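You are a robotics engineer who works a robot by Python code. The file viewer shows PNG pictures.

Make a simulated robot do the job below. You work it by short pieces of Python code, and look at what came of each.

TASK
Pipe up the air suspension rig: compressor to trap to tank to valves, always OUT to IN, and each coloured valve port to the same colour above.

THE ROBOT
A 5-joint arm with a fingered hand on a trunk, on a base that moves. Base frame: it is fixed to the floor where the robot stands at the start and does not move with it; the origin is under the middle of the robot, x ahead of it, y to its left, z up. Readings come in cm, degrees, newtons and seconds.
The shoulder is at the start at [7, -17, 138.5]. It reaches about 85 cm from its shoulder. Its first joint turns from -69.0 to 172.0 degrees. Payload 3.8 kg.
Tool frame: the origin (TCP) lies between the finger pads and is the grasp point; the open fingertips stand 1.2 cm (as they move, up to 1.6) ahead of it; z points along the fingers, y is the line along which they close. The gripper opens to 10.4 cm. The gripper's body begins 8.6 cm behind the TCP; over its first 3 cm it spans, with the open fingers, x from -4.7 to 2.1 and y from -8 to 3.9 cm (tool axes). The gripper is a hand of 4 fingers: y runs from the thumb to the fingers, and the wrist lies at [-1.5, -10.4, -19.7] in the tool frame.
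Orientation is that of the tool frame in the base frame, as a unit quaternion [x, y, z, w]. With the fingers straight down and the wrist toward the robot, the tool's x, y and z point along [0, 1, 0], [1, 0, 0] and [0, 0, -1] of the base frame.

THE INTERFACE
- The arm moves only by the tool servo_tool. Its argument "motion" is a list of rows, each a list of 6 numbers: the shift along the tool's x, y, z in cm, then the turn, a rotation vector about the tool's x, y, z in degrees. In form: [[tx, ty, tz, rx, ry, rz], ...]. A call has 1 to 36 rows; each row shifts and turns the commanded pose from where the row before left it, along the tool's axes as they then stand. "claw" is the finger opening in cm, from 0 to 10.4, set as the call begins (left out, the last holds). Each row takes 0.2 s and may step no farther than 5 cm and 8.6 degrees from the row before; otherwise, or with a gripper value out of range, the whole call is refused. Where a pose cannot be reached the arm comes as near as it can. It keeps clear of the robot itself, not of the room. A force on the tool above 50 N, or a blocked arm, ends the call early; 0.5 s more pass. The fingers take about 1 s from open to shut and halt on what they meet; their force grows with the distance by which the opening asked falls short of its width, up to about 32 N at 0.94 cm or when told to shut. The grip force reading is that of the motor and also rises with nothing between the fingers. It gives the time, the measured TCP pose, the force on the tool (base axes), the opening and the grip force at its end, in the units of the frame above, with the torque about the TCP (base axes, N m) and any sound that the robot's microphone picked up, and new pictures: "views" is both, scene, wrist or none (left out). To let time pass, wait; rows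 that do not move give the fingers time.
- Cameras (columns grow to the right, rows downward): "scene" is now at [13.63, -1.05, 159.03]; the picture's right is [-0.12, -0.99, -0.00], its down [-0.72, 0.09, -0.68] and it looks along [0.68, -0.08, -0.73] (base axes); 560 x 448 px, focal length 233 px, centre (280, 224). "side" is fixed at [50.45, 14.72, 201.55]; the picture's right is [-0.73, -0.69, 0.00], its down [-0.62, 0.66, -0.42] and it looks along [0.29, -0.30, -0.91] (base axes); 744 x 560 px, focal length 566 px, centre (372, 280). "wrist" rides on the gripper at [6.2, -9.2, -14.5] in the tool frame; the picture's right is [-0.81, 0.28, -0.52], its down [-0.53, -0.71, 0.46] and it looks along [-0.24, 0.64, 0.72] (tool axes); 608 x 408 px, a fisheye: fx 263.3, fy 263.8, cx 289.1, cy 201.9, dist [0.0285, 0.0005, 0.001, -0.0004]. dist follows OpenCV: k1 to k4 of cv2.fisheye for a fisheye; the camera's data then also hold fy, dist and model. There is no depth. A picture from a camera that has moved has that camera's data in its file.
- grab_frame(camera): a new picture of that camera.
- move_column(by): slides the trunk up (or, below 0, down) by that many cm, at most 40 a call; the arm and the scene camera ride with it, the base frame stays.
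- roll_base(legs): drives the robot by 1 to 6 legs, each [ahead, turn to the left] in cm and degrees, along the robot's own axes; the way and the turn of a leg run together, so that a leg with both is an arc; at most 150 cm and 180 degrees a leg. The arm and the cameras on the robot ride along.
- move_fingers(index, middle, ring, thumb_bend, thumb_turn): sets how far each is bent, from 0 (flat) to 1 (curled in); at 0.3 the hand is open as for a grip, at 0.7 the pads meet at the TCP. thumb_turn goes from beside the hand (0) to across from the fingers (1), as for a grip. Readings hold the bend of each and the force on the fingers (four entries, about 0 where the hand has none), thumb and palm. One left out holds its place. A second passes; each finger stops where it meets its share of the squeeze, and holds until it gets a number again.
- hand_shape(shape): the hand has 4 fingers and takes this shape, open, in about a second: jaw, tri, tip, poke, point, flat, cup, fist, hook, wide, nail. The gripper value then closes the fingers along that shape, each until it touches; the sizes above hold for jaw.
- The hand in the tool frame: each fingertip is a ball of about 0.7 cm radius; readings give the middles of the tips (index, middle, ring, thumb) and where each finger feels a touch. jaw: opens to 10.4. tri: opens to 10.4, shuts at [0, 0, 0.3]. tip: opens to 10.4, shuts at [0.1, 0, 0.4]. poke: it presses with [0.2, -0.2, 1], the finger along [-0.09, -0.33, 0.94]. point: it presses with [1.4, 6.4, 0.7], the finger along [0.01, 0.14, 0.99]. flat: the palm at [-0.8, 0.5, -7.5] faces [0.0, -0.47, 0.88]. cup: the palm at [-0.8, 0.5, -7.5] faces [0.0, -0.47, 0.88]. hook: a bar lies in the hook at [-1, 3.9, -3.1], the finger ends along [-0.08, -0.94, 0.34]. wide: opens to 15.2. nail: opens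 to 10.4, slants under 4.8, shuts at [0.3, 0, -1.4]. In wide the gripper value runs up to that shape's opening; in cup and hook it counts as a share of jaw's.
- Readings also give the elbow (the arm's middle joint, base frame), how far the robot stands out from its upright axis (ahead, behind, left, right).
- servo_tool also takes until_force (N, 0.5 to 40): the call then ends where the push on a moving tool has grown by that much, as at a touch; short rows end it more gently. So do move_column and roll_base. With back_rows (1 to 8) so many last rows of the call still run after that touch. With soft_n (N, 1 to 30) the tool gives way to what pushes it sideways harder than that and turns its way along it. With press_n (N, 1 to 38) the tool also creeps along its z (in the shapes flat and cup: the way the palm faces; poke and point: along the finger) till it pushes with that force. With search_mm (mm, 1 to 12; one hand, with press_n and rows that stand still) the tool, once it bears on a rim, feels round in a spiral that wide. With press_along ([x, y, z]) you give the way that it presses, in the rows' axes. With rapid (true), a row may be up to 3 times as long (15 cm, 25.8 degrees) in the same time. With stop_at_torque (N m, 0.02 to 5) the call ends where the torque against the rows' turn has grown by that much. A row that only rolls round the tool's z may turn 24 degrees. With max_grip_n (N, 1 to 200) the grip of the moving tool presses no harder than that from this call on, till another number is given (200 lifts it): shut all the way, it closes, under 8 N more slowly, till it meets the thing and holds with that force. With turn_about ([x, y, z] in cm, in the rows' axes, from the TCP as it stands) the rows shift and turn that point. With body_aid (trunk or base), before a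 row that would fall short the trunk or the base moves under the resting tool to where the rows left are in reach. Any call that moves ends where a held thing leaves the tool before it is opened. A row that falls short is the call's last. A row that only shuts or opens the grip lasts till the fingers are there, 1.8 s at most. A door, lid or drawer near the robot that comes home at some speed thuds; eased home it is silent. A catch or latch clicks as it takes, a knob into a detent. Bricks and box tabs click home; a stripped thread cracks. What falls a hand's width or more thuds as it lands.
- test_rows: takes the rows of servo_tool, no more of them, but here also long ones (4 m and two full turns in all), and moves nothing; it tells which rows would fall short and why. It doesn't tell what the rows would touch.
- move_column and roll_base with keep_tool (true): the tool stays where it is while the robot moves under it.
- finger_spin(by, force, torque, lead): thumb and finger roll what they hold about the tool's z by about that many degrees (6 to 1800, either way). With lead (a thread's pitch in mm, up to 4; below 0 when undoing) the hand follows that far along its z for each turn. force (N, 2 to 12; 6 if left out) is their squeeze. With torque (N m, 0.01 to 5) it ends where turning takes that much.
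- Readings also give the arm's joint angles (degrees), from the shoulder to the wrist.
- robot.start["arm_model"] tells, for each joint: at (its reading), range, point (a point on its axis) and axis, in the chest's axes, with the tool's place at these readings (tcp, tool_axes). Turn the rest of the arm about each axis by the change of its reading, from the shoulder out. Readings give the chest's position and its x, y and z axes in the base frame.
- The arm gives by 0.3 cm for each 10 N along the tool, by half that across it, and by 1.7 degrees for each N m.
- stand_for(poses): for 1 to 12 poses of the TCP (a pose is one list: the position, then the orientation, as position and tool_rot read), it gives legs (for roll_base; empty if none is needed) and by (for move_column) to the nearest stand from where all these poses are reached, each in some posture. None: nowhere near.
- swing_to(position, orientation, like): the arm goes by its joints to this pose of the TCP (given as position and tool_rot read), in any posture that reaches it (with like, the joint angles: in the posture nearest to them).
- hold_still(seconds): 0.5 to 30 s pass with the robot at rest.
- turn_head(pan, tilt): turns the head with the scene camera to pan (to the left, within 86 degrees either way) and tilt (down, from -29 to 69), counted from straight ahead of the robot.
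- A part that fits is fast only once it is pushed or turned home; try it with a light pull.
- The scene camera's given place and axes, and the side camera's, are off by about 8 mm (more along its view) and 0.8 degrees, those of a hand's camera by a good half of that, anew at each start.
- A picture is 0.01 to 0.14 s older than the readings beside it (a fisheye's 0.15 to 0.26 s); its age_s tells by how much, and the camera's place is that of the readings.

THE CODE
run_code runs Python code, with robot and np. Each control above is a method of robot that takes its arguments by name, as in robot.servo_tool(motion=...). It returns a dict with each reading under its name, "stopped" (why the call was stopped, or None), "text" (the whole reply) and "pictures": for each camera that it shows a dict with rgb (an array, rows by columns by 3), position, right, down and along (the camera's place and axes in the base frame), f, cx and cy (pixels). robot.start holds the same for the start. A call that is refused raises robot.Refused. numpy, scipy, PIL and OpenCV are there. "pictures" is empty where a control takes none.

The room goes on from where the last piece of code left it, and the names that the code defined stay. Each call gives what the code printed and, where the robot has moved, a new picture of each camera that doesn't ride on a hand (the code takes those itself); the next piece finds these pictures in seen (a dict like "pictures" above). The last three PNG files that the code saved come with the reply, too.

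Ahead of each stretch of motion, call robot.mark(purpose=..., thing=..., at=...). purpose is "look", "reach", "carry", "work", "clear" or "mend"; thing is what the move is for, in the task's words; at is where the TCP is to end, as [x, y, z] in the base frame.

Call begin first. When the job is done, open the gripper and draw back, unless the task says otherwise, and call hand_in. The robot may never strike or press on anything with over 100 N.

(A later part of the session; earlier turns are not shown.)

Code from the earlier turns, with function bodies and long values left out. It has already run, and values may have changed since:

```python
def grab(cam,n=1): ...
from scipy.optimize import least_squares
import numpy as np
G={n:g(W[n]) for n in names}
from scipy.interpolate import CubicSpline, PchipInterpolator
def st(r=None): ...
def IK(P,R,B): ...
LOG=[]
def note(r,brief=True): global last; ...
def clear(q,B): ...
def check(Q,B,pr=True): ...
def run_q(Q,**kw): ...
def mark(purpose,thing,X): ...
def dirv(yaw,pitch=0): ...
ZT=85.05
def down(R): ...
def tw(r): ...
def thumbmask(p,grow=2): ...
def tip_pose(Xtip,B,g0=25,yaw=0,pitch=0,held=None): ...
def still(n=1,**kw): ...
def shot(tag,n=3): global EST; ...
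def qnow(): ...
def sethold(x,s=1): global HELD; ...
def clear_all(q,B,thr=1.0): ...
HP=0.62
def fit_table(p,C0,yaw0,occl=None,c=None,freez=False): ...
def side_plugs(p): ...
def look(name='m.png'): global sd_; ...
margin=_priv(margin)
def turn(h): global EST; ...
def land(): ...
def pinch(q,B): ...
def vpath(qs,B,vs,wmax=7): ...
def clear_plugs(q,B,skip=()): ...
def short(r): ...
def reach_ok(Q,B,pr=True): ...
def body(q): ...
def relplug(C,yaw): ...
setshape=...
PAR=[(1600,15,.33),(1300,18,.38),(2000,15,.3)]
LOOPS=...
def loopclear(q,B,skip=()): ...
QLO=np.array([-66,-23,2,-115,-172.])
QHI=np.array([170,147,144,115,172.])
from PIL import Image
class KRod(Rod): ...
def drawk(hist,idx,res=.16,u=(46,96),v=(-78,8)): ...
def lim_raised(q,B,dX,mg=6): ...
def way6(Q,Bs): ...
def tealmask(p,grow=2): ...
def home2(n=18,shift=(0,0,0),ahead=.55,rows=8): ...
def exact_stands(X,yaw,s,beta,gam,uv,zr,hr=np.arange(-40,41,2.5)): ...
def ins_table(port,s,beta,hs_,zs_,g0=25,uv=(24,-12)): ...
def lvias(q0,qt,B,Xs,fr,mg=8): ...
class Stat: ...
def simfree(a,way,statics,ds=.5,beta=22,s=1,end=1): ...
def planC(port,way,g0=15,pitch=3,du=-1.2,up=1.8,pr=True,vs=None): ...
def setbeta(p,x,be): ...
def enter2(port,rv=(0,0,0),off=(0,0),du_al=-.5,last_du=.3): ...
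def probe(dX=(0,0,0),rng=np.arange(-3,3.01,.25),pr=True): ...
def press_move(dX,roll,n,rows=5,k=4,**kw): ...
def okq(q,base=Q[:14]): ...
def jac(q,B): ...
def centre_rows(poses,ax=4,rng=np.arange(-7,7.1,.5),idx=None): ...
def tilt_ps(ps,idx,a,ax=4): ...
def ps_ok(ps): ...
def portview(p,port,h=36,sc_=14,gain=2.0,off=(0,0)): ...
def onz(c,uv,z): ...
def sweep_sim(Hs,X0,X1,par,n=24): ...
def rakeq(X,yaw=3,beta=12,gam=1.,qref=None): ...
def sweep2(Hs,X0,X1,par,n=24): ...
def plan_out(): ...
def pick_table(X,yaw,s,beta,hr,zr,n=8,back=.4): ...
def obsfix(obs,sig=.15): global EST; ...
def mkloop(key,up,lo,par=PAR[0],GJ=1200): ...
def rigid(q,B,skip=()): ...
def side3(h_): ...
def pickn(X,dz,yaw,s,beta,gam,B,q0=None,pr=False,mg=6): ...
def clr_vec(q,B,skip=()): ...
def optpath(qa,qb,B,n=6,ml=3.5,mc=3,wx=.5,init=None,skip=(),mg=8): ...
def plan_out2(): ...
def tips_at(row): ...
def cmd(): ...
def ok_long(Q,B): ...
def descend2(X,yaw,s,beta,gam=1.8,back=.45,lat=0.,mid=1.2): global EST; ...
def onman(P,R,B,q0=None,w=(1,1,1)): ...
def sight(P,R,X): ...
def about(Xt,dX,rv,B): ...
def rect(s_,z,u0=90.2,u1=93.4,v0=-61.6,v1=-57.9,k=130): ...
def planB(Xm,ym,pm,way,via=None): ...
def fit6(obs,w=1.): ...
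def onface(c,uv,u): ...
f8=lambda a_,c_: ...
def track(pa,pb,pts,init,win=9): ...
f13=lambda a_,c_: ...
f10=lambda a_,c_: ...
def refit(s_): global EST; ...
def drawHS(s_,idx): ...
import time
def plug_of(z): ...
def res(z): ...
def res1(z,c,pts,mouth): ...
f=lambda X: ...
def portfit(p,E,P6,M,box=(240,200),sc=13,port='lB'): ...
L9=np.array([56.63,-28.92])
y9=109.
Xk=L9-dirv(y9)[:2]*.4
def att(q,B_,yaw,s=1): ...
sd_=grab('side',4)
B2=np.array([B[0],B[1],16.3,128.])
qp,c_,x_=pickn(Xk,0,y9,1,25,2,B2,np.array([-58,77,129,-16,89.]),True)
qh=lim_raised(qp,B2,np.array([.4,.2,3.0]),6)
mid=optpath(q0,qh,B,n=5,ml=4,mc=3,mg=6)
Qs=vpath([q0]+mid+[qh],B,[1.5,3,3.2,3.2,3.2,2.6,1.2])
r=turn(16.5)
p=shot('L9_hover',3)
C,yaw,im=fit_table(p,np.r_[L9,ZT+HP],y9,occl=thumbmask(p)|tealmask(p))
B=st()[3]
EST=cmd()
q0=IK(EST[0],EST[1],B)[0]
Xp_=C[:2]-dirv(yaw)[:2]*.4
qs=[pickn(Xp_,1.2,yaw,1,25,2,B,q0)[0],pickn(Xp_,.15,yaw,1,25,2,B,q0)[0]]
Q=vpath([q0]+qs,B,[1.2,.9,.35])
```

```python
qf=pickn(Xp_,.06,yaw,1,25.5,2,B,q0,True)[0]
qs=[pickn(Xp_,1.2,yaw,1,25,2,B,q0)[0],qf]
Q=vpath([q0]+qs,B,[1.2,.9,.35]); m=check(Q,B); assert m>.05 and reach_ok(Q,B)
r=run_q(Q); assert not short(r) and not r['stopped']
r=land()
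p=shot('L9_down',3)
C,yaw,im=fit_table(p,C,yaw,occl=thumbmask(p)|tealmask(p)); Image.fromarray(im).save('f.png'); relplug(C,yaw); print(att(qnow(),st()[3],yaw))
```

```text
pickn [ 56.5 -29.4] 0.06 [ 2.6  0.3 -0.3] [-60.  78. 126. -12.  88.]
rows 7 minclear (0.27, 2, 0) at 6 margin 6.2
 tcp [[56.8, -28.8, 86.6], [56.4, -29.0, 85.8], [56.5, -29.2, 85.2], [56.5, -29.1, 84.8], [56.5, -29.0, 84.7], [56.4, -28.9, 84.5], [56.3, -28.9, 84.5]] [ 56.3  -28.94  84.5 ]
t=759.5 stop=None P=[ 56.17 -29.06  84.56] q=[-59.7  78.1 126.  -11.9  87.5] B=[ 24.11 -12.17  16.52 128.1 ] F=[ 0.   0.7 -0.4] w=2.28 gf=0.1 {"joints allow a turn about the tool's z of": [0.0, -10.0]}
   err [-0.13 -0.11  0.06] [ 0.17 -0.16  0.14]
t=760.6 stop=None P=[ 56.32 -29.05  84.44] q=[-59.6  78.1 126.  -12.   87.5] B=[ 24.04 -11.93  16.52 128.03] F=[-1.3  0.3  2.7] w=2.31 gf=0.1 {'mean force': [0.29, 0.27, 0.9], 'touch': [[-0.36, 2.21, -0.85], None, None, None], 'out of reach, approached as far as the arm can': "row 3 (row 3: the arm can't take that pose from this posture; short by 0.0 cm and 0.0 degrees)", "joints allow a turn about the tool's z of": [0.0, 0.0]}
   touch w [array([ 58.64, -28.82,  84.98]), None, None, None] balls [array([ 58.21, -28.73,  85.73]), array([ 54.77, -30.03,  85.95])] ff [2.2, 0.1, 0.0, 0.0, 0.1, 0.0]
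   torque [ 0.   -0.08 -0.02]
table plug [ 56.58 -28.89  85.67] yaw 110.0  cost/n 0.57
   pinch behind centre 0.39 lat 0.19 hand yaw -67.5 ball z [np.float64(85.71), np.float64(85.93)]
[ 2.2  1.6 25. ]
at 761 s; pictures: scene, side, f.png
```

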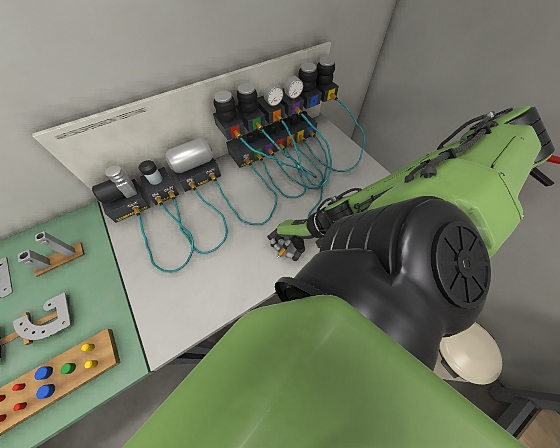

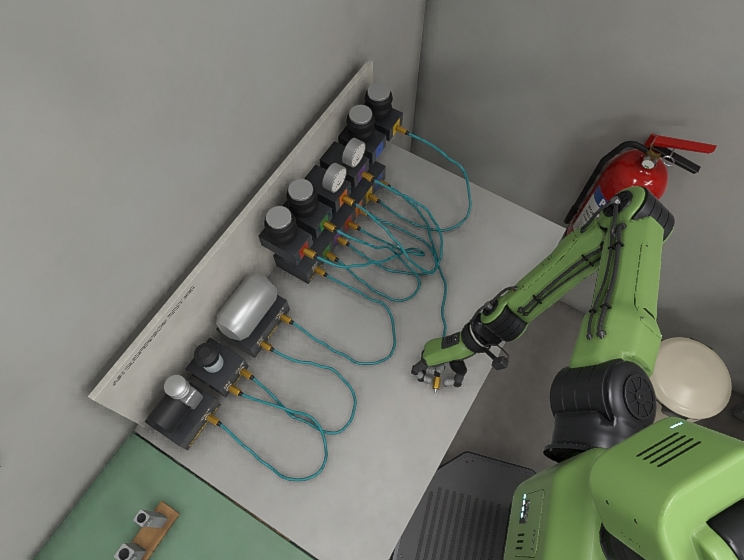

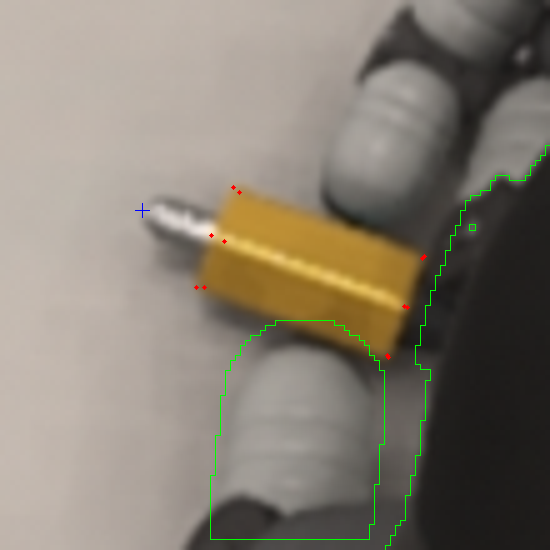

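```python
print(robot.test_rows(motion=[[0,0,0,0,0,0]])['text'][:120])
r=still(7,claw=0,max_grip_n=200,press_n=3,press_along=down(EST[1])); tw(r); print(r['fingertips'])
p=shot('L9_shut',3)
C,yaw,im=fit_table(p,C,yaw,occl=thumbmask(p)|tealmask(p)); Image.fromarray(im).save('f.png'); relplug(C,yaw); print(att(qnow(),st()[3],yaw))
Image.fromarray(np.clip(p['rgb']*1.3,0,255).astype(np.uint8)).crop((240,190,330,270)).resize((90*13,80*13),Image.BICUBIC).save('w2.png')
print('Ctool',(EST[1].T@(C-EST[0])).round(2),(EST[1].T@dirv(yaw)).round(3))
```

```text
every row is in reach
fingertips at the last pose, as now bent (base frame): [[62.8, -16.1, 85.6], [62.5, -19.2, 88.2], 
t=763.1 stop=None P=[ 56.4  -28.95  84.65] q=[-59.6  78.2 126.2 -12.3  87.6] B=[ 24.   -11.95  16.51 128.02] F=[-1.6 -1.8  4.1] w=0.81 gf=32.1 {'mean force': [0.05, -1.29, 5.72], 'touch': [[0.46, 0.61, -1.0], None, None, [0.45, -0.79, -1.17]], 'out of reach, approached as far as the arm can': "row 6 (row 6: the arm can't take that pose from this posture; short by 0.0 cm and 0.0 degrees)", "joints allow a turn about the tool's z of": [10.0, -10.0]}
   touch w [array([ 57.  , -28.7 ,  85.73]), None, None, array([ 55.75, -29.32,  85.93])] balls [array([ 57.44, -28.76,  86.12]), array([ 55.45, -29.78,  86.19])] ff [26.9, 0.1, 0.1, 0.1, 28.9, 0.0]
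[[0.43, 0.98, -1.46], [-0.86, -0.16, -5.84], [-2.5, -0.57, -6.46], [0.27, -1.25, -1.52]]
table plug [ 56.42 -28.85  85.67] yaw 110.4  cost/n 0.59
   pinch behind centre 0.36 lat 0.16 hand yaw -67.3 ball z [np.float64(86.04), np.float64(86.12)]
[ 2.3  2.2 25. ]
Ctool [ 0.5   0.05 -0.97] [0.91 0.04 0.42]
at 763 s; pictures: scene, side, f.png, w2.png
```

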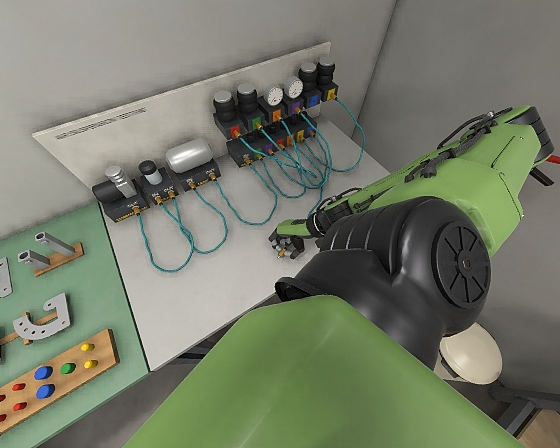

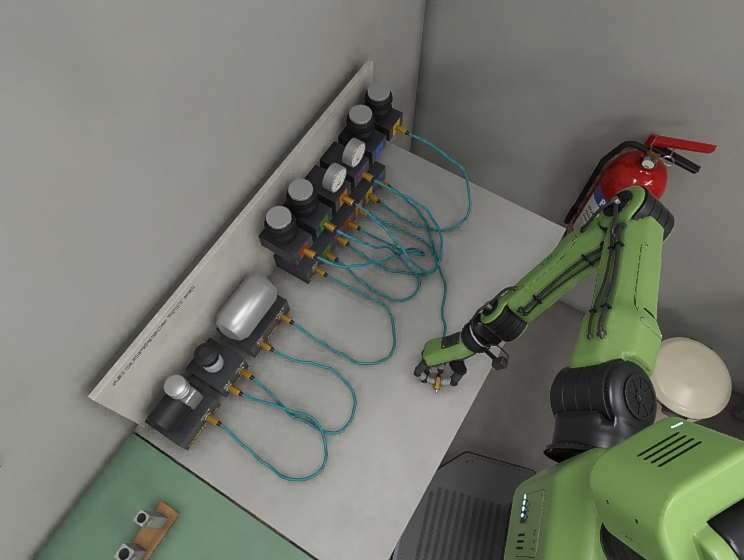

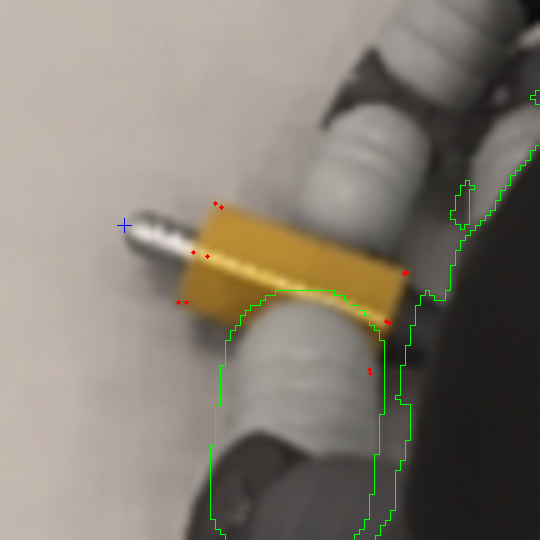

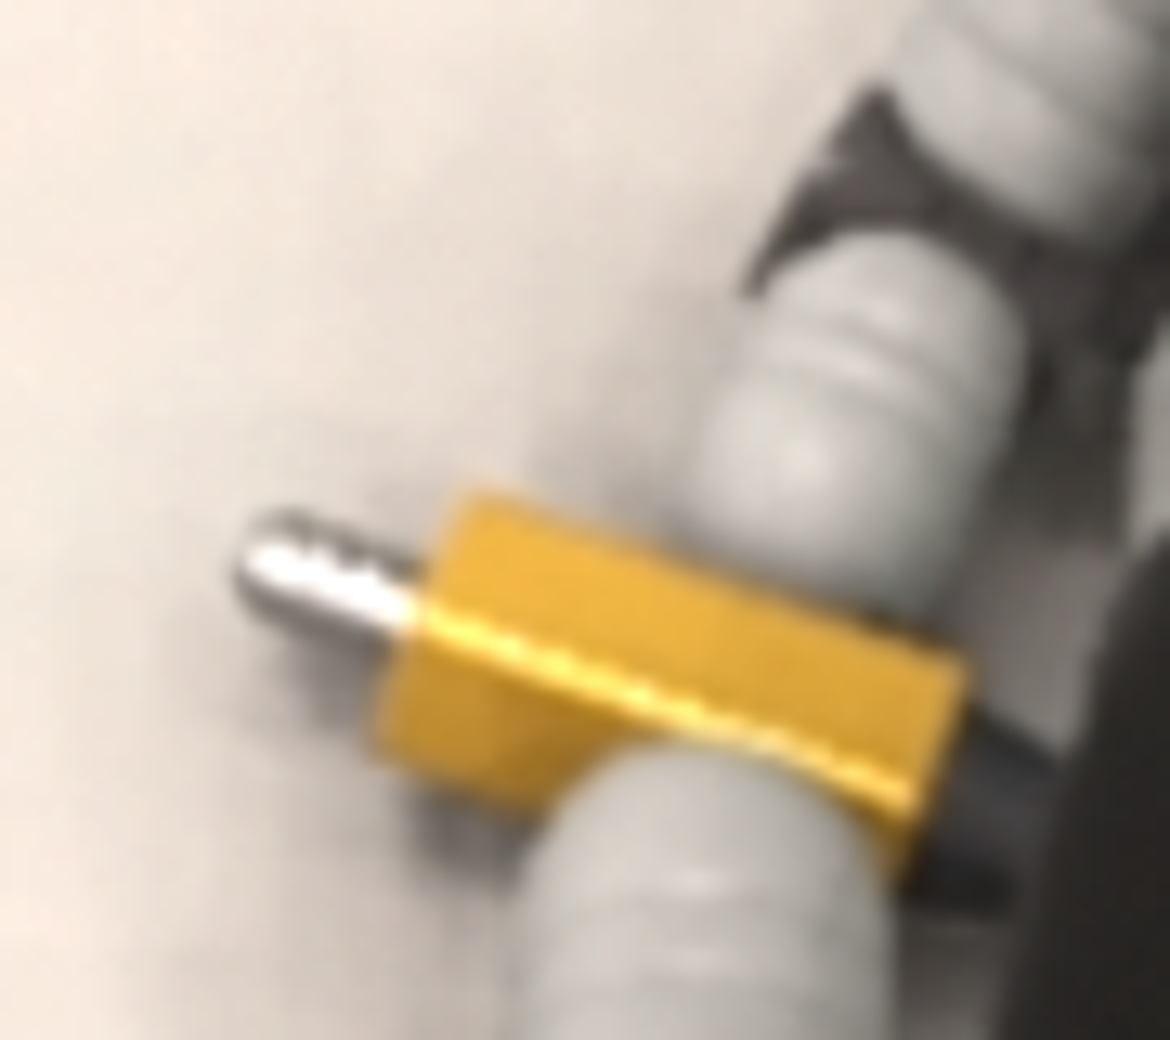

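```python
for i in range(1,len(LOG)):
    a,r_=LOG[i-1],LOG[i]
    if a['grip_width']>1.5 and r_['grip_width']<1.3 and r_['position'][2]<85.6:
        nx=LOG[i+1] if i+1<len(LOG) else r_
        nx2=LOG[i+2] if i+2<len(LOG) else r_
        t=r_.get('touch') or [None]*4
        print(r_['time_s'],'z',a['position'][2],r_['position'][2],'w',r_['grip_width'],'Fz',r_.get('mean force',r_['force'])[2],'tips',r_['fingertips'][0],r_['fingertips'][3],'touch',t[0],t[3],'\n      next',nx['grip_width'],nx['position'][2],(nx.get('touch') or [None]*4)[0],(nx.get('touch') or [None]*4)[3],nx['stopped'],nx2['grip_width'])
```

```text
38.4 z 84.46 84.48 w 0.98 Fz 2.5 tips [0.3, 1.06, -1.33] [0.32, -1.4, -1.5] touch [0.1, 0.86, -1.11] [0.12, -1.02, -1.32] 
      next 0.88 86.08 [0.06, 0.55, -0.95] [0.49, -0.99, -0.95] None 0.79
62.8 z 84.56 84.46 w 1.1 Fz 2.79 tips [0.24, 1.07, -1.34] [0.33, -1.38, -1.58] touch [0.35, 0.59, -1.18] [0.08, -0.95, -1.38] 
      next 0.72 86.74 [0.44, 0.54, -0.87] [0.42, -0.77, -1.01] None 0.7
70.1 z 84.46 84.47 w 0.84 Fz 3.41 tips [0.23, 1.1, -1.45] [0.4, -1.13, -1.55] touch [0.42, 0.68, -1.05] [0.4, -0.83, -1.25] 
      next 0.76 86.92 [0.41, 0.6, -1.11] [0.43, -0.87, -1.12] None 0.76
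105.1 z 84.98 85.12 w 0.84 Fz 4.27 tips [0.3, 1.17, -1.38] [0.2, -1.22, -1.53] touch [0.22, 0.67, -0.63] [0.03, -0.67, -0.98] 
      next 0.72 87.21 [0.08, 0.63, -0.98] [0.03, -0.71, -1.25] None 0.71
151.1 z 84.53 84.67 w 0.22 Fz 4.41 tips [0.41, 0.65, -1.29] [0.35, -1.49, -1.32] touch [0.57, 0.31, -0.88] [0.63, -1.07, -0.77] 
      next 0.29 86.88 [0.27, 0.28, -0.88] [0.65, -1.02, -0.96] None 0.32
178.8 z 84.45 84.45 w 0.63 Fz 4.29 tips [0.39, 0.86, -1.4] [0.26, -1.22, -1.47] touch [0.57, 0.49, -1.02] [0.4, -0.87, -1.12] 
      next 0.57 86.97 [0.33, 0.47, -1.0] [0.34, -0.77, -1.14] None 0.57
223.3 z 85.03 85.04 w 0.6 Fz 3.68 tips [0.44, 1.06, -1.35] [0.25, -1.3, -1.34] touch [0.07, 0.6, -0.91] [0.14, -0.85, -1.01] 
      next 0.5 88.01 [0.77, 0.48, -1.29] [0.26, -0.74, -1.23] None 0.51
256.9 z 84.87 84.9 w 0.84 Fz 3.31 tips [0.38, 1.18, -1.4] [0.28, -1.3, -1.47] touch [-0.02, 0.57, -0.86] [0.1, -0.61, -0.85] 
      next 0.85 87.6 [0.07, 0.63, -0.97] [0.09, -0.8, -1.01] None 0.86
299.6 z 84.46 84.49 w 0.78 Fz 3.77 tips [0.31, 1.0, -1.36] [0.26, -1.25, -1.51] touch [0.38, 0.64, -1.13] [0.45, -0.75, -1.08] 
      next 0.79 96.43 [0.39, 0.62, -1.04] [0.37, -0.7, -1.2] None 0.78
339.2 z 84.89 85.04 w 0.69 Fz 3.1 tips [0.29, 0.97, -1.32] [0.31, -1.16, -1.47] touch [-0.01, 0.63, -0.89] [0.22, -0.82, -1.05] 
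      next 0.68 99.22 [0.21, 0.47, -1.09] [0.23, -0.82, -1.17] None 0.72
366.4 z 84.96 85.14 w 0.66 Fz 3.28 tips [0.42, 1.04, -1.3] [0.26, -1.2, -1.54] touch [0.21, 0.59, -1.01] [0.18, -0.74, -1.06] 
      next 0.72 99.29 [0.08, 0.56, -1.07] [0.09, -0.68, -1.07] None 0.71
398.6 z 84.46 84.44 w 0.83 Fz 1.83 tips [0.42, 1.08, -1.44] [0.29, -1.22, -1.62] touch [0.39, 0.72, -1.24] [0.25, -0.7, -1.62] 
      next 0.83 92.55 [0.38, 0.65, -1.36] [0.3, -0.71, -1.64] None 0.82
439.3 z 84.9 84.95 w 0.83 Fz 4.49 tips [0.37, 0.97, -1.42] [0.33, -1.3, -1.49] touch [0.06, 0.59, -0.85] [0.16, -0.8, -0.93] 
      next 0.78 99.31 [0.36, 0.57, -1.42] [0.23, -0.68, -1.2] None 0.72
477.9 z 84.34 84.4 w 0.71 Fz 3.54 tips [0.43, 1.06, -1.5] [0.32, -1.3, -1.55] touch [0.27, 0.62, -1.26] [0.41, -0.8, -1.25] 
      next 0.74 93.76 [0.41, 0.56, -1.13] [0.38, -0.86, -1.0] None 0.72
507.7 z 84.55 84.55 w 0.49 Fz 1.3 tips [0.39, 0.89, -1.23] [0.36, -1.13, -1.59] touch [0.42, 0.6, -1.18] [0.23, -0.7, -1.4] 
      next 0.48 86.31 [0.41, 0.6, -1.22] [0.3, -0.7, -1.38] None 0.5
531.0 z 84.36 84.45 w 0.8 Fz 3.02 tips [0.29, 0.93, -1.38] [0.26, -1.26, -1.54] touch [0.32, 0.54, -1.09] [0.3, -0.86, -1.23] 
      next 0.74 85.82 [0.3, 0.4, -1.02] [0.29, -0.85, -1.19] None 0.8
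563.6 z 84.49 84.29 w 0.81 Fz 3.03 tips [0.46, 0.98, -1.55] [0.3, -1.25, -1.6] touch [0.41, 0.49, -1.14] [0.47, -0.72, -1.31] 
      next 0.87 90.03 [0.25, 0.63, -1.37] [0.35, -0.78, -1.36] None 0.87
604.1 z 84.97 85.06 w 0.68 Fz 3.35 tips [0.32, 0.98, -1.45] [0.24, -1.34, -1.53] touch [0.01, 0.61, -1.01] [0.11, -0.89, -0.92] 
      next 0.72 99.76 [0.22, 0.54, -1.22] [0.1, -0.75, -1.16] None 0.74
635.6 z 84.52 84.39 w 1.24 Fz 4.3 tips [0.24, 1.08, -1.44] [0.15, -1.47, -1.49] touch [-0.1, 1.25, -1.0] [0.04, -0.84, -1.28] 
      next 0.85 84.3 [0.61, 0.42, -1.35] [0.38, -0.78, -1.49] None 0.79
703.5 z 84.44 84.4 w 0.86 Fz 3.27 tips [0.38, 1.08, -1.47] [0.25, -1.23, -1.6] touch [0.41, 0.75, -1.14] [0.45, -0.74, -1.15] 
      next 0.79 108.46 [0.31, 0.65, -1.06] [0.18, -0.68, -1.17] None 0.79
763.1 z 84.44 84.65 w 0.81 Fz 5.72 tips [0.43, 0.98, -1.46] [0.27, -1.25, -1.52] touch [0.46, 0.61, -1.0] [0.45, -0.79, -1.17] 
      next 0.81 84.65 [0.46, 0.61, -1.0] [0.45, -0.79, -1.17] None 0.81
at 763 s; pictures: none, as the robot has not moved
```

```python
import inspect
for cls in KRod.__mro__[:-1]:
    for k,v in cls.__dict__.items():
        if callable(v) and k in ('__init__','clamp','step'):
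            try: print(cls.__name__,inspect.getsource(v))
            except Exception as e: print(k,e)
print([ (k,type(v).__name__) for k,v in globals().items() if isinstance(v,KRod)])
look()
Image.fromarray(sd_['rgb']).crop((300,110,540,410)).resize((960,1200),Image.BICUBIC).save('s.png')
```

```text
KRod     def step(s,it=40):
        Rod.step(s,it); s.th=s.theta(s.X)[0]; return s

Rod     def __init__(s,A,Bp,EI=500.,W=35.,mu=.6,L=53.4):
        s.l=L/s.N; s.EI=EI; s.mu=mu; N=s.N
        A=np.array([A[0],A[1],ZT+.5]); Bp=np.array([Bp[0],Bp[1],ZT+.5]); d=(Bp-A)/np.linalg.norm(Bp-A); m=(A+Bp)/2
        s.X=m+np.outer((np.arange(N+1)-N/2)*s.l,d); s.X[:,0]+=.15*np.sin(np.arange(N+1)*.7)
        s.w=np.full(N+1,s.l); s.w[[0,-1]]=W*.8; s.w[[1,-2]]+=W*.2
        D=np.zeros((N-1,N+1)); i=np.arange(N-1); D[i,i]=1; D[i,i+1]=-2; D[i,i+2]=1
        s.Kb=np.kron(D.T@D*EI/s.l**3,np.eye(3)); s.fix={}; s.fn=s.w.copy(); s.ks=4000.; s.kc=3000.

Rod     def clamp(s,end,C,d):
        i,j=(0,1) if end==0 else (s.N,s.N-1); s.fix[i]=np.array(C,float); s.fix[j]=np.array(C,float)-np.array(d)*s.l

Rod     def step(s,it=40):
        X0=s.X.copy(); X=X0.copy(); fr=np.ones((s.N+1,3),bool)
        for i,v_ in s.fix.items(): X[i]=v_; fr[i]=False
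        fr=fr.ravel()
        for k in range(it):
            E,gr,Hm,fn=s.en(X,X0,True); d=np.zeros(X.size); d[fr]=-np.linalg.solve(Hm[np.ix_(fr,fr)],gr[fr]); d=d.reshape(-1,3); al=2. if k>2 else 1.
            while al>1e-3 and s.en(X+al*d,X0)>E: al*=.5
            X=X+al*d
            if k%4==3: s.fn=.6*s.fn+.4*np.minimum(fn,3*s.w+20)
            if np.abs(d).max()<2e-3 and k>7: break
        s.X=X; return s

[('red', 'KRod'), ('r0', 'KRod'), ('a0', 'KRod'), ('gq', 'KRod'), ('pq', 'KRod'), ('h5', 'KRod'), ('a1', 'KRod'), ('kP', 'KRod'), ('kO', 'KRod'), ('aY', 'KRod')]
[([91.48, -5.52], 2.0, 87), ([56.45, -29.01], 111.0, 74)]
at 763 s; pictures: m.png, s.png
```

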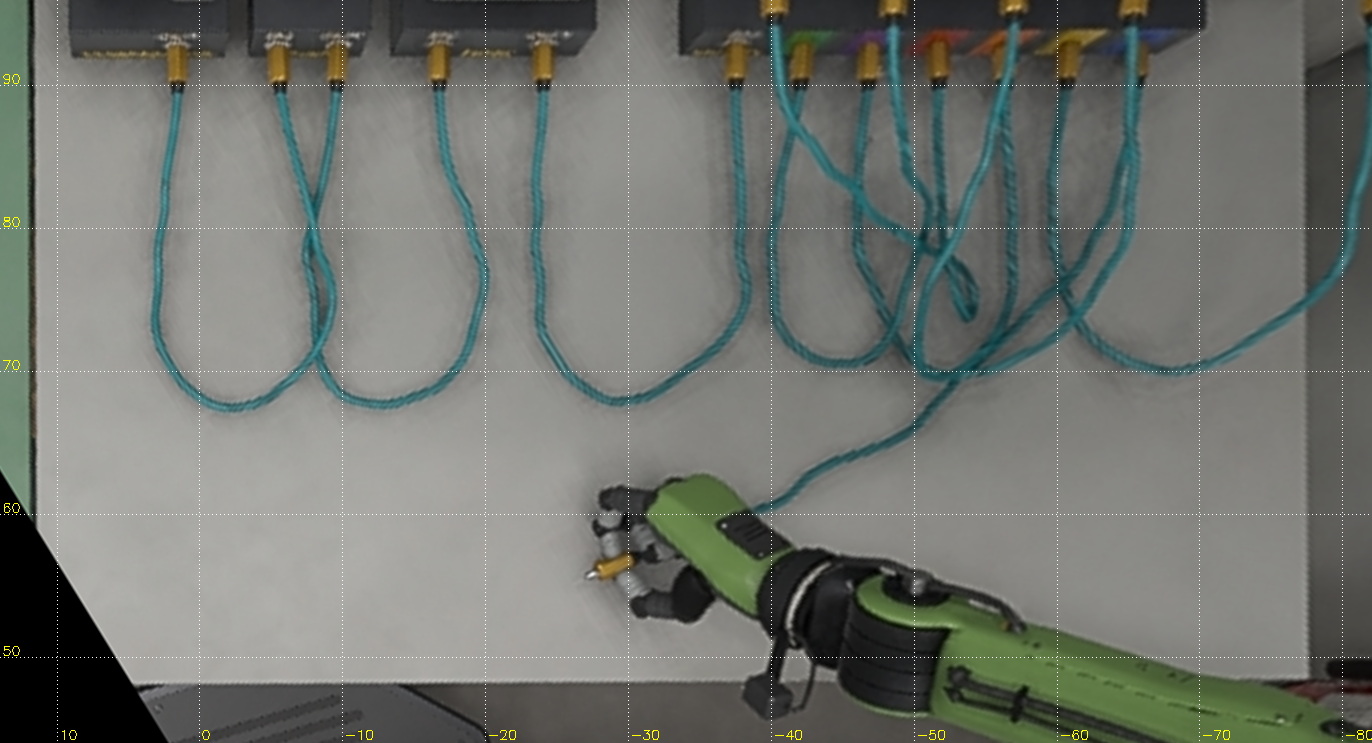

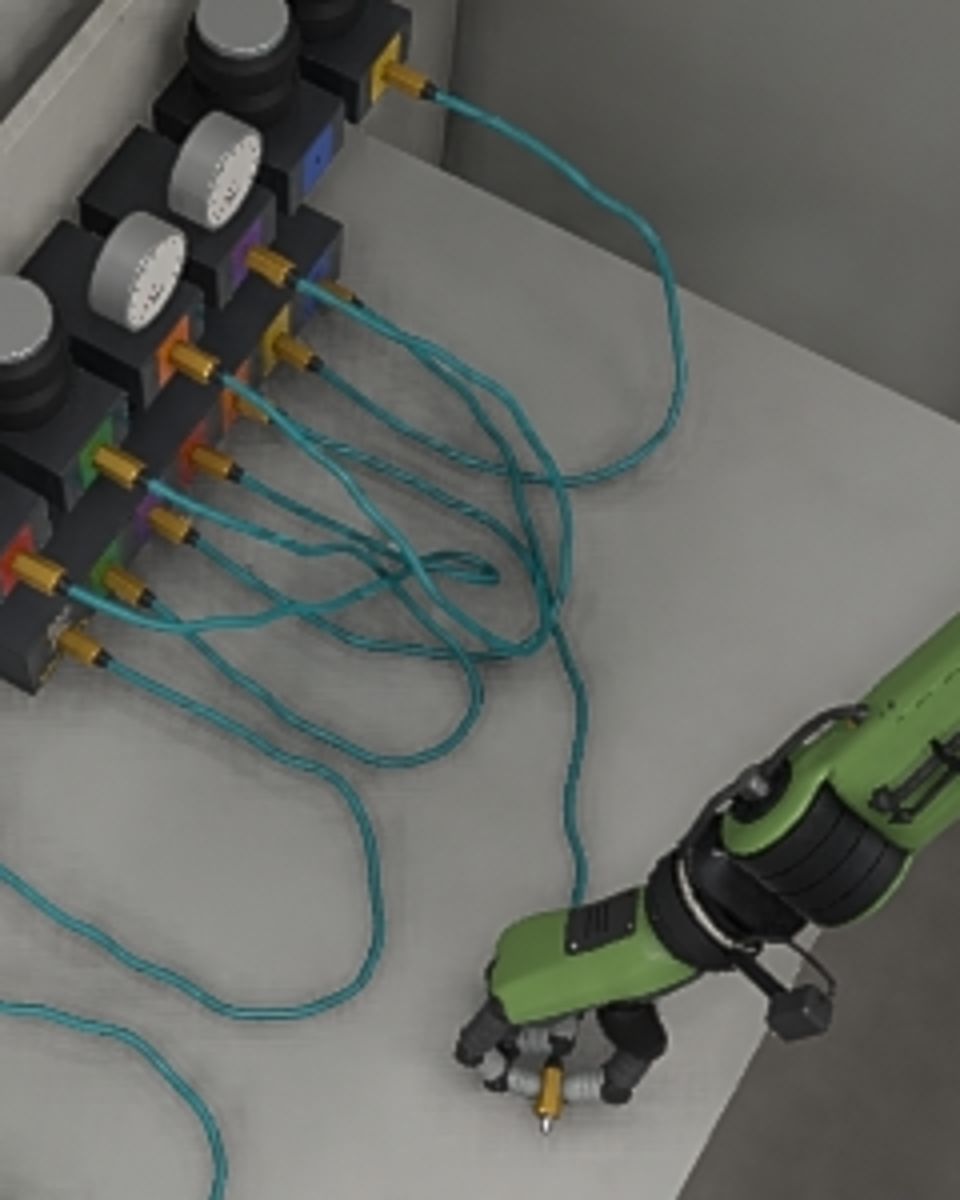

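```python
EST=cmd(); B=st()[3]
sethold([.5,0.,-1.05,24.5,1.5,0],1)
ptsB=np.array([(91.2,-64.3,87.6),(86,-64.3,87.2),(82,-63.6,86.4),(77,-60.5,85.95),(73,-56,85.45),(70,-53,85.4),(66,-50,85.4),(63.5,-44,85.4),(61,-40.5,85.4),(58.3,-33.5,85.45),(56.42,-28.85,85.67)])
aB=KRod((91,-64),(56,-29),*PAR[0]); print(setshape(aB,ptsB),aB.N,aB.l)
aB.clamp(0,[91.2,-64.3,87.6],[1,0,0]); aB.clamp(1,[56.42,-28.85,85.67],dirv(110.4))
statics=[LOOPS[k] for k in 'GPROY']
aB.others=[Stat(Y) for Y in statics]
try:
    print('th',aB.th)
except Exception as e: print(e)
way=[([58,-34,91],95,0,.2),([61,-42,96],68,0,.4),([65.5,-52,100],36,0,.6),([72,-60.5,101.5],12,0,.8),([80,-63.8,101],2,0,.93)]
Q2,W6=planC('uB',way,g0=-10,pitch=0,du=-1.4,up=1.2)
```

```text
cmd-EST [-0.07 -0.09 -0.01] [ 0.13  0.19 -0.21]
53.86335594955116 28 1.907142857142857
th 0.0
   gam -15.6 lean 24.5 [ 14.  57.  80. -81. 102.] home [ 22.  53.  72. -78.  97.] [(2, 11, 0.49), (9, 11, 0.77)] (1.68, 'uP', [0.2, -3.8, -3.0])
[ 56. -29.  86. 111.  -2.   5.] [-61.  82. 129. -18.  90.] (0.46, 2, 0) (13.1, 'G', 6) (24.52, 'kOUT')
[ 56. -29.  87. 108.  -9.   8.] [-61.  85. 135. -32.  93.] (1.2, 2, 0) (13.6, 'G', 6) (24.5, 'kOUT')
[ 57. -30.  88.  99. -16.   8.] [-60.  85. 142. -49.  97.] (2.63, 2, 0) (13.3, 'G', 7) (24.49, 'kOUT')
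[ 58. -33.  90.  88. -24.   4.] [-57.  84. 146. -66. 100.] (4.66, 2, 0) (11.7, 'G', 7) (22.85, 'vIN')
[ 60. -37.  92.  75. -32.  -2.] [-52.  80. 147. -80.  97.] (6.69, 2, 0) (9.0, 'G', 24) (21.12, 'uR')
[ 62. -40.  94.  59. -37.  -8.] [-43.  71. 147. -96.  91.] (8.62, 9, 0) (7.6, 'G', 2) (19.33, 'uG')
[ 61. -43.  95.  44. -39. -11.] [ -38.   66.  147. -108.   91.] (9.74, 9, 0) (7.6, 'O', 2) (20.28, 'uG')
[ 62. -45.  96.  31. -32. -17.] [ -42.   72.  146. -110.  109.] (10.02, 9, 0) (7.9, 'O', 2) (20.51, 'uO')
[ 63. -47.  97.  22. -23. -22.] [ -46.   78.  144. -111.  127.] (10.52, 9, 0) (8.5, 'O', 19) (20.54, 'uO')
[ 64. -49.  98.  15. -12. -27.] [ -50.   84.  141. -112.  145.] (11.27, 9, 0) (8.3, 'O', 31) (20.53, 'uO')
[ 66. -52.  99.  10.  -1. -31.] [ -54.   90.  137. -113.  162.] (12.17, 9, 0) (7.4, 'O', 9) (19.29, 'uP')
[ 69. -56. 100.   8.  -1. -37.] [ -53.   91.  129. -111.  160.] (12.25, 9, 0) (6.8, 'O', 9) (16.87, 'uP')
[ 71. -59. 101.   6.  -0. -41.] [ -51.   91.  122. -108.  157.] (12.77, 9, 0) (5.7, 'P', 33) (14.8, 'uP')
[ 73. -62. 102.   4.  -0. -43.] [ -47.   91.  116. -105.  153.] (13.62, 9, 0) (4.2, 'P', 9) (13.02, 'uP')
[ 76. -63. 102.   2.  -1. -39.] [-36.  84. 109. -98. 142.] (13.86, 9, 0) (2.9, 'P', 9) (10.62, 'uP')
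[ 79. -64. 101.   2.  -1. -33.] [-24.  77. 104. -92. 131.] (12.83, 17, 13) (1.5, 'P', 9) (8.08, 'uP')
[ 81. -64. 101.   1.  -0. -29.] [-14.  71.  99. -88. 123.] (10.34, 17, 13) (1.2, 'P', 9) (5.95, 'uP')
[ 83. -64. 101.   1.   0. -25.] [ -6.  67.  94. -85. 117.] (8.2, 17, 13) (1.5, 'P', 9) (4.4, 'uP')
[ 85. -65. 100.   1.   0. -22.] [  0.  63.  90. -84. 112.] (6.48, 17, 13) (1.8, 'P', 36) (3.26, 'uP')
[ 87. -64. 100.   0.   0. -20.] [  6.  61.  86. -82. 108.] (5.1, 17, 13) (1.9, 'P', 37) (2.52, 'uP')
[ 88. -64. 100.   0.   0. -18.] [ 10.  58.  83. -81. 105.] (3.95, 2, 11) (1.9, 'P', 37) (2.15, 'uP')
[ 89. -64. 100.  -0.   0. -16.] [ 14.  57.  80. -81. 102.] (2.89, 2, 11) (1.8, 'P', 37) (1.94, 'uP')
[ 89. -64. 100.  -0.   0. -16.] [ 14.  57.  80. -81. 102.] (2.89, 2, 11) (1.8, 'P', 37) (1.94, 'uP')
   rows 43 margin -3.3 (0.46, 2, 0)
at 763 s; pictures: scene, side
```

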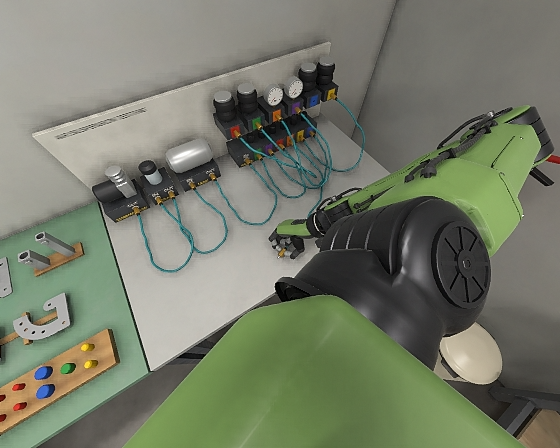

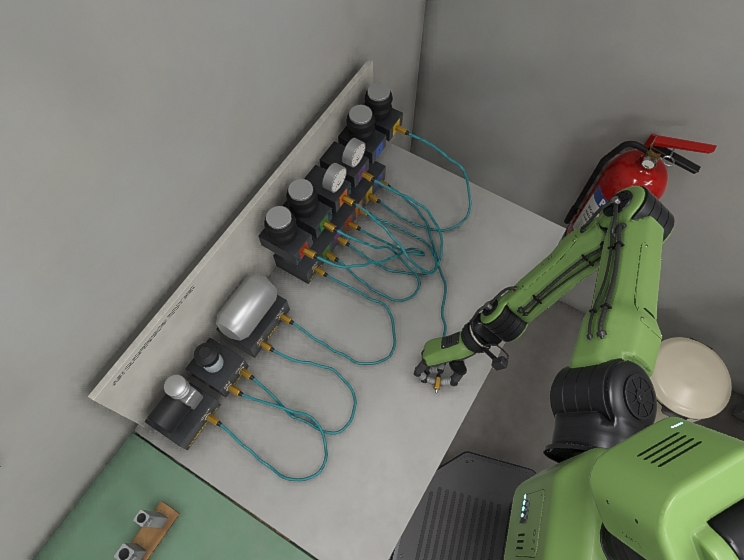

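```python
q0=IK(EST[0],EST[1],B)[0]
ql=lim_raised(q0,B,np.array([0.1,-.6,2.0]),6); print(way6([q0,ql],[B,B]),ql.round(0))
def carryopt(qa,qb,B_,n=6,wp=.12,init=None,ml=3.0,umax=None):
    t=np.linspace(0,1,n+2); tt=np.linspace(0,1,3*n+4)[1:-1]; la=clr_vec(qa,B_,('B',)); lb=clr_vec(qb,B_,('B',))
    wl=np.minimum(ml,np.minimum(la[0]+tt*25,lb[0]+(1-tt)*25)); wc=np.minimum(3,np.minimum(la[1]+tt*25,lb[1]+(1-tt)*25))
    Y=np.vstack([LOOPS[k][::2] for k in 'GPROY'])
    def res(z):
        K=np.vstack([qa,z.reshape(n,5),qb]); Qs=CubicSpline(t,K,bc_type='natural')(tt); v=[clr_vec(q,B_,('B',)) for q in Qs]; X=np.vstack([pinch(qa,B_)]+[a[2] for a in v]+[pinch(qb,B_)])
        W=np.array(way6(Qs,[B_]*len(Qs)))
        dl=np.linalg.norm(W[:,None,:3]-Y[None],axis=-1).min(1)
        return np.r_[(np.diff(K,axis=0)*[.08,.08,.08,.08,.04]).ravel(),(np.diff(K,2,axis=0)*[.15,.15,.15,.15,.1]).ravel(),np.diff(X,axis=0).ravel()*.4,np.diff(X,2,axis=0).ravel()*1.2,np.maximum(0,wl-[a[0] for a in v])*3,np.maximum(0,wc-[a[1] for a in v])*3,np.maximum(0,6-np.minimum(Qs-QLO,QHI-Qs)).ravel()*1.5,np.maximum(0,[4-body(q) for q in Qs]),W[:,4]*wp,np.maximum(0,np.abs(W[:,5])-20)*.1,np.maximum(0,6-dl)*1.5]
    z0=np.array([qa+(qb-qa)*f for f in t[1:-1]]) if init is None else np.array(init)
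    so=least_squares(res,z0.ravel(),max_nfev=30,x_scale=10.); return list(so.x.reshape(n,5))
cands={}
for h_ in (0,4,8):
    B_=np.array([B[0],B[1],h_,B[3]])
    o=tip_pose(G['uB']+[-1.4,0,0],B_,0,0,0); oe=tip_pose(G['uB']+[1,0,0],B_,o['gam'],0,0); oa=tip_pose(G['uB']+[-9,0,.8],B_,o['gam'],1,0)
    print('h',h_,'gam',round(o['gam'],1),round(oe['gam'],1),oe['q'].round(0),clear_all(oe['q'],B_,1.),clear_plugs(oe['q'],B_)[:2],loopclear(oe['q'],B_,('B',))[:3])
    mid=carryopt(ql,oa['q'],B_)
    Q=vpath([ql]+mid+[oa['q'],o['q']],B_,[1.2]+[2.4]*6+[1.5,.5]); cands[h_]=(Q,B_)
    W=way6(Q,[B_]*len(Q))
    for i in range(0,len(Q),3): print('   ',W[i].round(0),Q[i].round(0),loopclear(Q[i],B_,('B',))[:2])
    print('   rows',len(Q),min(margin(q) for q in Q))
```

```text
[array([ 55.99, -29.04,  85.6 , 111.39,   0.66,   3.17]), array([ 56.21, -29.56,  87.33, 106.79, -13.2 ,   6.65])] [-60.  84. 138. -39.  90.]
h 0 gam 5.5 9.0 [ 51.  31.  53. -77.  79.] [(1, 11, 0.82), (2, 11, 0.49), (9, 11, 0.77)] (1.27, 'uY') (1.9, 'Y', 1)
    [ 51. -38.  88.  86. -12.   5.] [-58.  82. 138. -40.  93.] (14.0, 'G')
    [ 56. -39.  90.  71.  -6.   1.] [-51.  76. 138. -44. 101.] (10.2, 'G')
    [ 61. -42.  93.  57.  -1.  -6.] [-41.  70. 137. -52. 106.] (6.3, 'O')
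    [ 66. -46.  96.  47.  -0. -13.] [-30.  65. 135. -61. 105.] (4.6, 'O')
    [ 70. -51.  99.  36.   0. -18.] [-19.  61. 130. -69. 100.] (5.6, 'O')
    [ 74. -56. 101.  25.   0. -20.] [ -6.  55. 122. -77.  94.] (5.6, 'P')
    [ 78. -62. 102.  11.   1. -15.] [ 12.  47. 106. -84.  88.] (4.2, 'P')
    [ 82. -64. 101.  -0.  -0.  -3.] [ 28.  39.  87. -88.  86.] (2.1, 'P')
    [ 85. -64. 100.  -1.  -1.   2.] [ 36.  36.  75. -86.  83.] (2.2, 'P')
    [ 88. -64. 100.  -1.  -0.   5.] [ 41.  34.  68. -83.  82.] (2.1, 'Y')
   rows 30 5.8606312692404
h 4 gam 0.9 4.3 [ 45.  36.  59. -78.  82.] [(1, 11, 0.82), (2, 11, 0.49), (9, 11, 0.77)] (1.61, 'uY') (2.2, 'Y', 1)
    [ 53. -36.  88.  90. -12.   6.] [-58.  82. 138. -40.  94.] (13.2, 'G')
    [ 57. -37.  90.  74.  -6.   1.] [-51.  78. 138. -45. 104.] (9.4, 'G')
    [ 63. -39.  93.  59.  -2.  -5.] [-42.  73. 138. -54. 111.] (6.2, 'G')
    [ 68. -43.  97.  48.  -0. -12.] [-32.  70. 137. -64. 111.] (4.3, 'O')
    [ 71. -48. 100.  37.   0. -18.] [-22.  67. 133. -73. 108.] (5.2, 'O')
    [ 75. -54. 102.  26.   1. -21.] [-10.  62. 125. -80. 103.] (6.0, 'O')
    [ 78. -60. 103.  13.   1. -19.] [  4.  55. 112. -85.  96.] (4.8, 'P')
    [ 81. -64. 101.   1.  -0. -10.] [ 19.  47.  93. -88.  92.] (1.9, 'P')
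    [ 85. -65. 100.  -1.  -1.  -4.] [ 28.  42.  81. -86.  88.] (2.1, 'P')
    [ 87. -64. 100.  -1.  -0.  -1.] [ 34.  40.  74. -83.  86.] (2.2, 'P')
    [ 89. -64. 100.  -0.  -0.   1.] [ 38.  38.  69. -81.  84.] (2.1, 'P')
   rows 31 5.852137507934714
h 8 gam -4.1 -0.6 [ 38.  41.  64. -78.  85.] [(1, 11, 0.82), (2, 11, 0.49), (9, 11, 0.77)] (1.95, 'uP') (2.2, 'P', 9)
    [ 54. -34.  88.  94. -12.   6.] [-59.  83. 138. -40.  94.] (13.1, 'G')
    [ 59. -35.  90.  78.  -7.   2.] [-52.  78. 138. -46. 105.] (9.4, 'G')
    [ 64. -37.  93.  60.  -2.  -3.] [-43.  75. 138. -56. 115.] (6.3, 'G')
    [ 69. -41.  96.  47.  -1. -10.] [-34.  73. 138. -68. 118.] (4.4, 'G')
    [ 72. -46. 100.  36.   0. -17.] [-25.  71. 136. -79. 117.] (4.8, 'O')
    [ 75. -51. 103.  25.   1. -22.] [-16.  68. 129. -86. 112.] (5.6, 'O')
    [ 78. -57. 104.  14.   1. -23.] [ -5.  63. 117. -89. 107.] (5.7, 'P')
    [ 80. -63. 102.   4.   1. -18.] [  6.  57. 102. -88. 102.] (2.5, 'P')
    [ 83. -65. 100.  -1.  -0. -12.] [ 16.  51.  88. -86.  97.] (1.9, 'P')
    [ 86. -65. 100.  -1.  -0.  -8.] [ 24.  47.  80. -83.  93.] (2.3, 'P')
    [ 88. -64. 100.  -1.  -0.  -5.] [ 29.  45.  76. -82.  90.] (2.1, 'P')
   rows 33 5.878995205827863
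at 763 s; pictures: none, as the robot has not moved
```

```python
q0=qnow(); Bu=B+[0,0,0,3.]
def fullplan(h_,Bu=Bu,qs=None):
    B_=np.array([Bu[0],Bu[1],h_,Bu[3]]); qs=q0 if qs is None else qs
    o=tip_pose(G['uB']+[-1.4,0,0],B_,0,0,0); oe=tip_pose(G['uB']+[1,0,0],B_,o['gam'],0,0); oa=tip_pose(G['uB']+[-8,0,.6],B_,o['gam'],1,0)
    print('h',h_,'gam',round(o['gam'],1),round(oe['gam'],1),oe['q'].round(0),clear_all(oe['q'],B_,1.),clear_plugs(oe['q'],B_)[:2],loopclear(oe['q'],B_,('B',))[:3])
    mid=carryopt(qs,oa['q'],B_)
    Q=vpath([qs]+mid+[oa['q'],o['q']],B_,[1.2]+[2.4]*6+[1.5,.5])
    W=way6(Q,[B_]*len(Q))
    for i in range(0,len(Q),3): print('   ',W[i].round(0),Q[i].round(0),loopclear(Q[i],B_,('B',))[:2])
    print('   rows',len(Q),min(margin(q) for q in Q)); return Q,B_,W
Qc,B_c,Wc=fullplan(2.)
pre=way6([q0]*8,[B,Bu]+[np.r_[B[:2],h_,Bu[3]] for h_ in np.linspace(B[2],2,7)[1:]])
aB=KRod((91,-64),(56,-29),*PAR[0]); setshape(aB,ptsB); aB.clamp(0,[91.2,-64.3,87.6],[1,0,0]); aB.clamp(1,[56.42,-28.85,85.67],dirv(110.4))
t0=time.time(); a2,hist=simfree(aB,pre+Wc,statics,beta=24); print(time.time()-t0,len(hist))
Image.fromarray(drawk(hist,np.linspace(0,len(hist)-1,9).astype(int),res=.13,v=(-78,-22))).save('k.png')
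print(a2.X[::2].round(1).tolist())
```

```text
h 2.0 gam 3.9 7.2 [ 46.  33.  53. -73.  81.] [(1, 11, 0.82), (2, 11, 0.49), (9, 11, 0.77)] (1.4, 'uY') (2.0, 'Y', 1)
    [ 52. -37.  89.  94.   0.   3.] [-59.  78. 127. -15.  90.] (14.0, 'G')
    [ 57. -38.  90.  82.  -1.   0.] [-52.  76. 128. -25.  97.] (9.8, 'G')
    [ 62. -41.  93.  66.  -1.  -5.] [-43.  72. 129. -38. 104.] (5.9, 'O')
    [ 67. -45.  96.  53.  -1. -11.] [-34.  69. 129. -51. 106.] (4.0, 'O')
    [ 71. -50.  99.  40.  -0. -16.] [-24.  65. 126. -62. 105.] (5.6, 'O')
    [ 74. -56. 102.  27.   0. -19.] [-11.  59. 119. -71. 100.] (5.6, 'P')
    [ 78. -62. 103.  12.   1. -16.] [  6.  50. 104. -79.  93.] (4.2, 'P')
    [ 83. -64. 100.   0.  -0.  -4.] [ 24.  40.  85. -83.  89.] (1.9, 'P')
    [ 86. -64. 100.  -1.  -0.   1.] [ 33.  37.  73. -81.  86.] (2.0, 'P')
    [ 88. -64. 100.  -0.  -0.   3.] [ 38.  35.  66. -78.  84.] (2.2, 'Y')
   rows 29 7.273277179400857
14.32762885093689 141
[[91.2, -64.3, 87.6], [87.4, -64.5, 87.4], [83.7, -65.1, 86.7], [80.1, -65.8, 85.9], [76.3, -66.1, 85.4], [72.5, -65.7, 85.7], [69.3, -64.3, 87.1], [67.7, -62.4, 89.8], [68.5, -60.7, 93.1], [71.0, -60.2, 95.8], [74.3, -60.6, 97.7], [77.8, -61.7, 98.8], [81.4, -62.9, 99.5], [85.1, -63.8, 99.9], [88.9, -64.0, 100.0]]
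at 763 s; pictures: k.png
```

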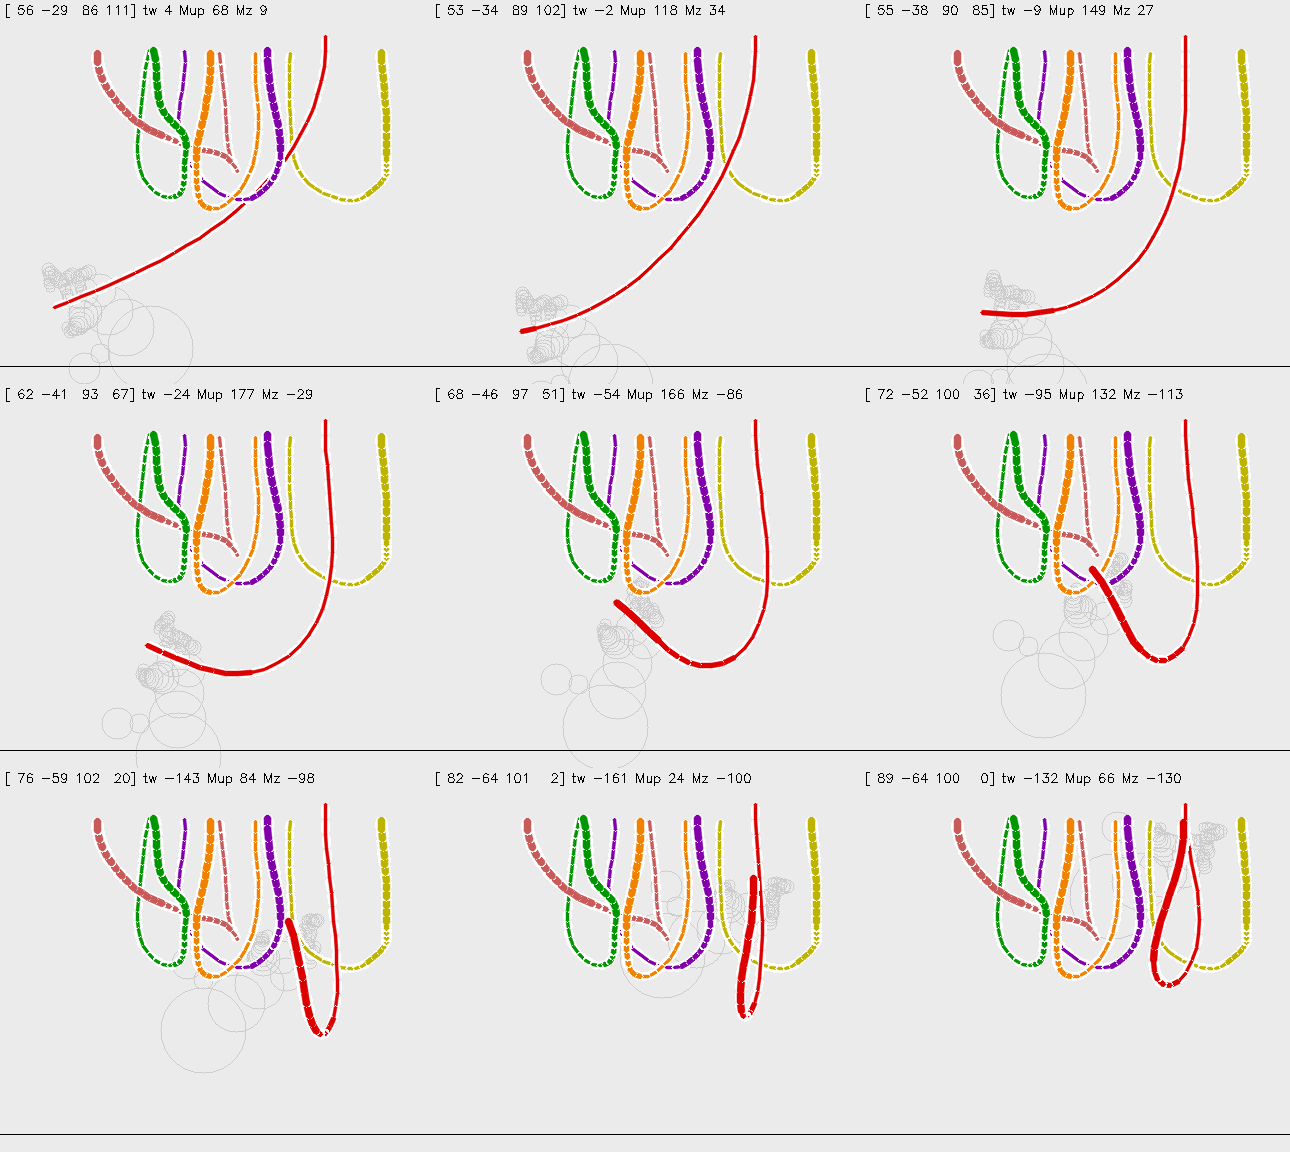

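```python
mark('carry','blue hose plug to the upper blue port',G['uB']-[2.3,0,1.3])
r=note(robot.move_column(by=3.0)); EST=st()[:2]; print(r['fingertips'],r['finger forces'])
assert not r['stopped'] and .5<r['grip_width']<1.0 and r['finger forces'][0]>5
p=shot('L9_up',3)
Image.fromarray(np.clip(p['rgb']*1.3,0,255).astype(np.uint8)).crop((240,190,330,270)).resize((90*13,80*13),Image.BICUBIC).save('w2.png')
```

```text
t=764.1 stop=None P=[ 56.29 -28.93  87.47] q=[-59.6  78.2 126.1 -12.1  87.7] B=[ 24.14 -12.09  16.52 130.92] F=[-0.1 -0.9 -0.4] w=0.74 gf=14.6 {'touch': [[0.43, 0.65, -1.06], None, None, [0.53, -0.71, -1.03]]}
[[0.43, 0.98, -1.46], [-0.82, -0.22, -6.01], [-2.48, -0.32, -6.6], [0.39, -1.22, -1.59]] [11.5, 0.1, 0.0, 0.1, 11.3, 0.0]
at 764 s; pictures: scene, side, w2.png
```

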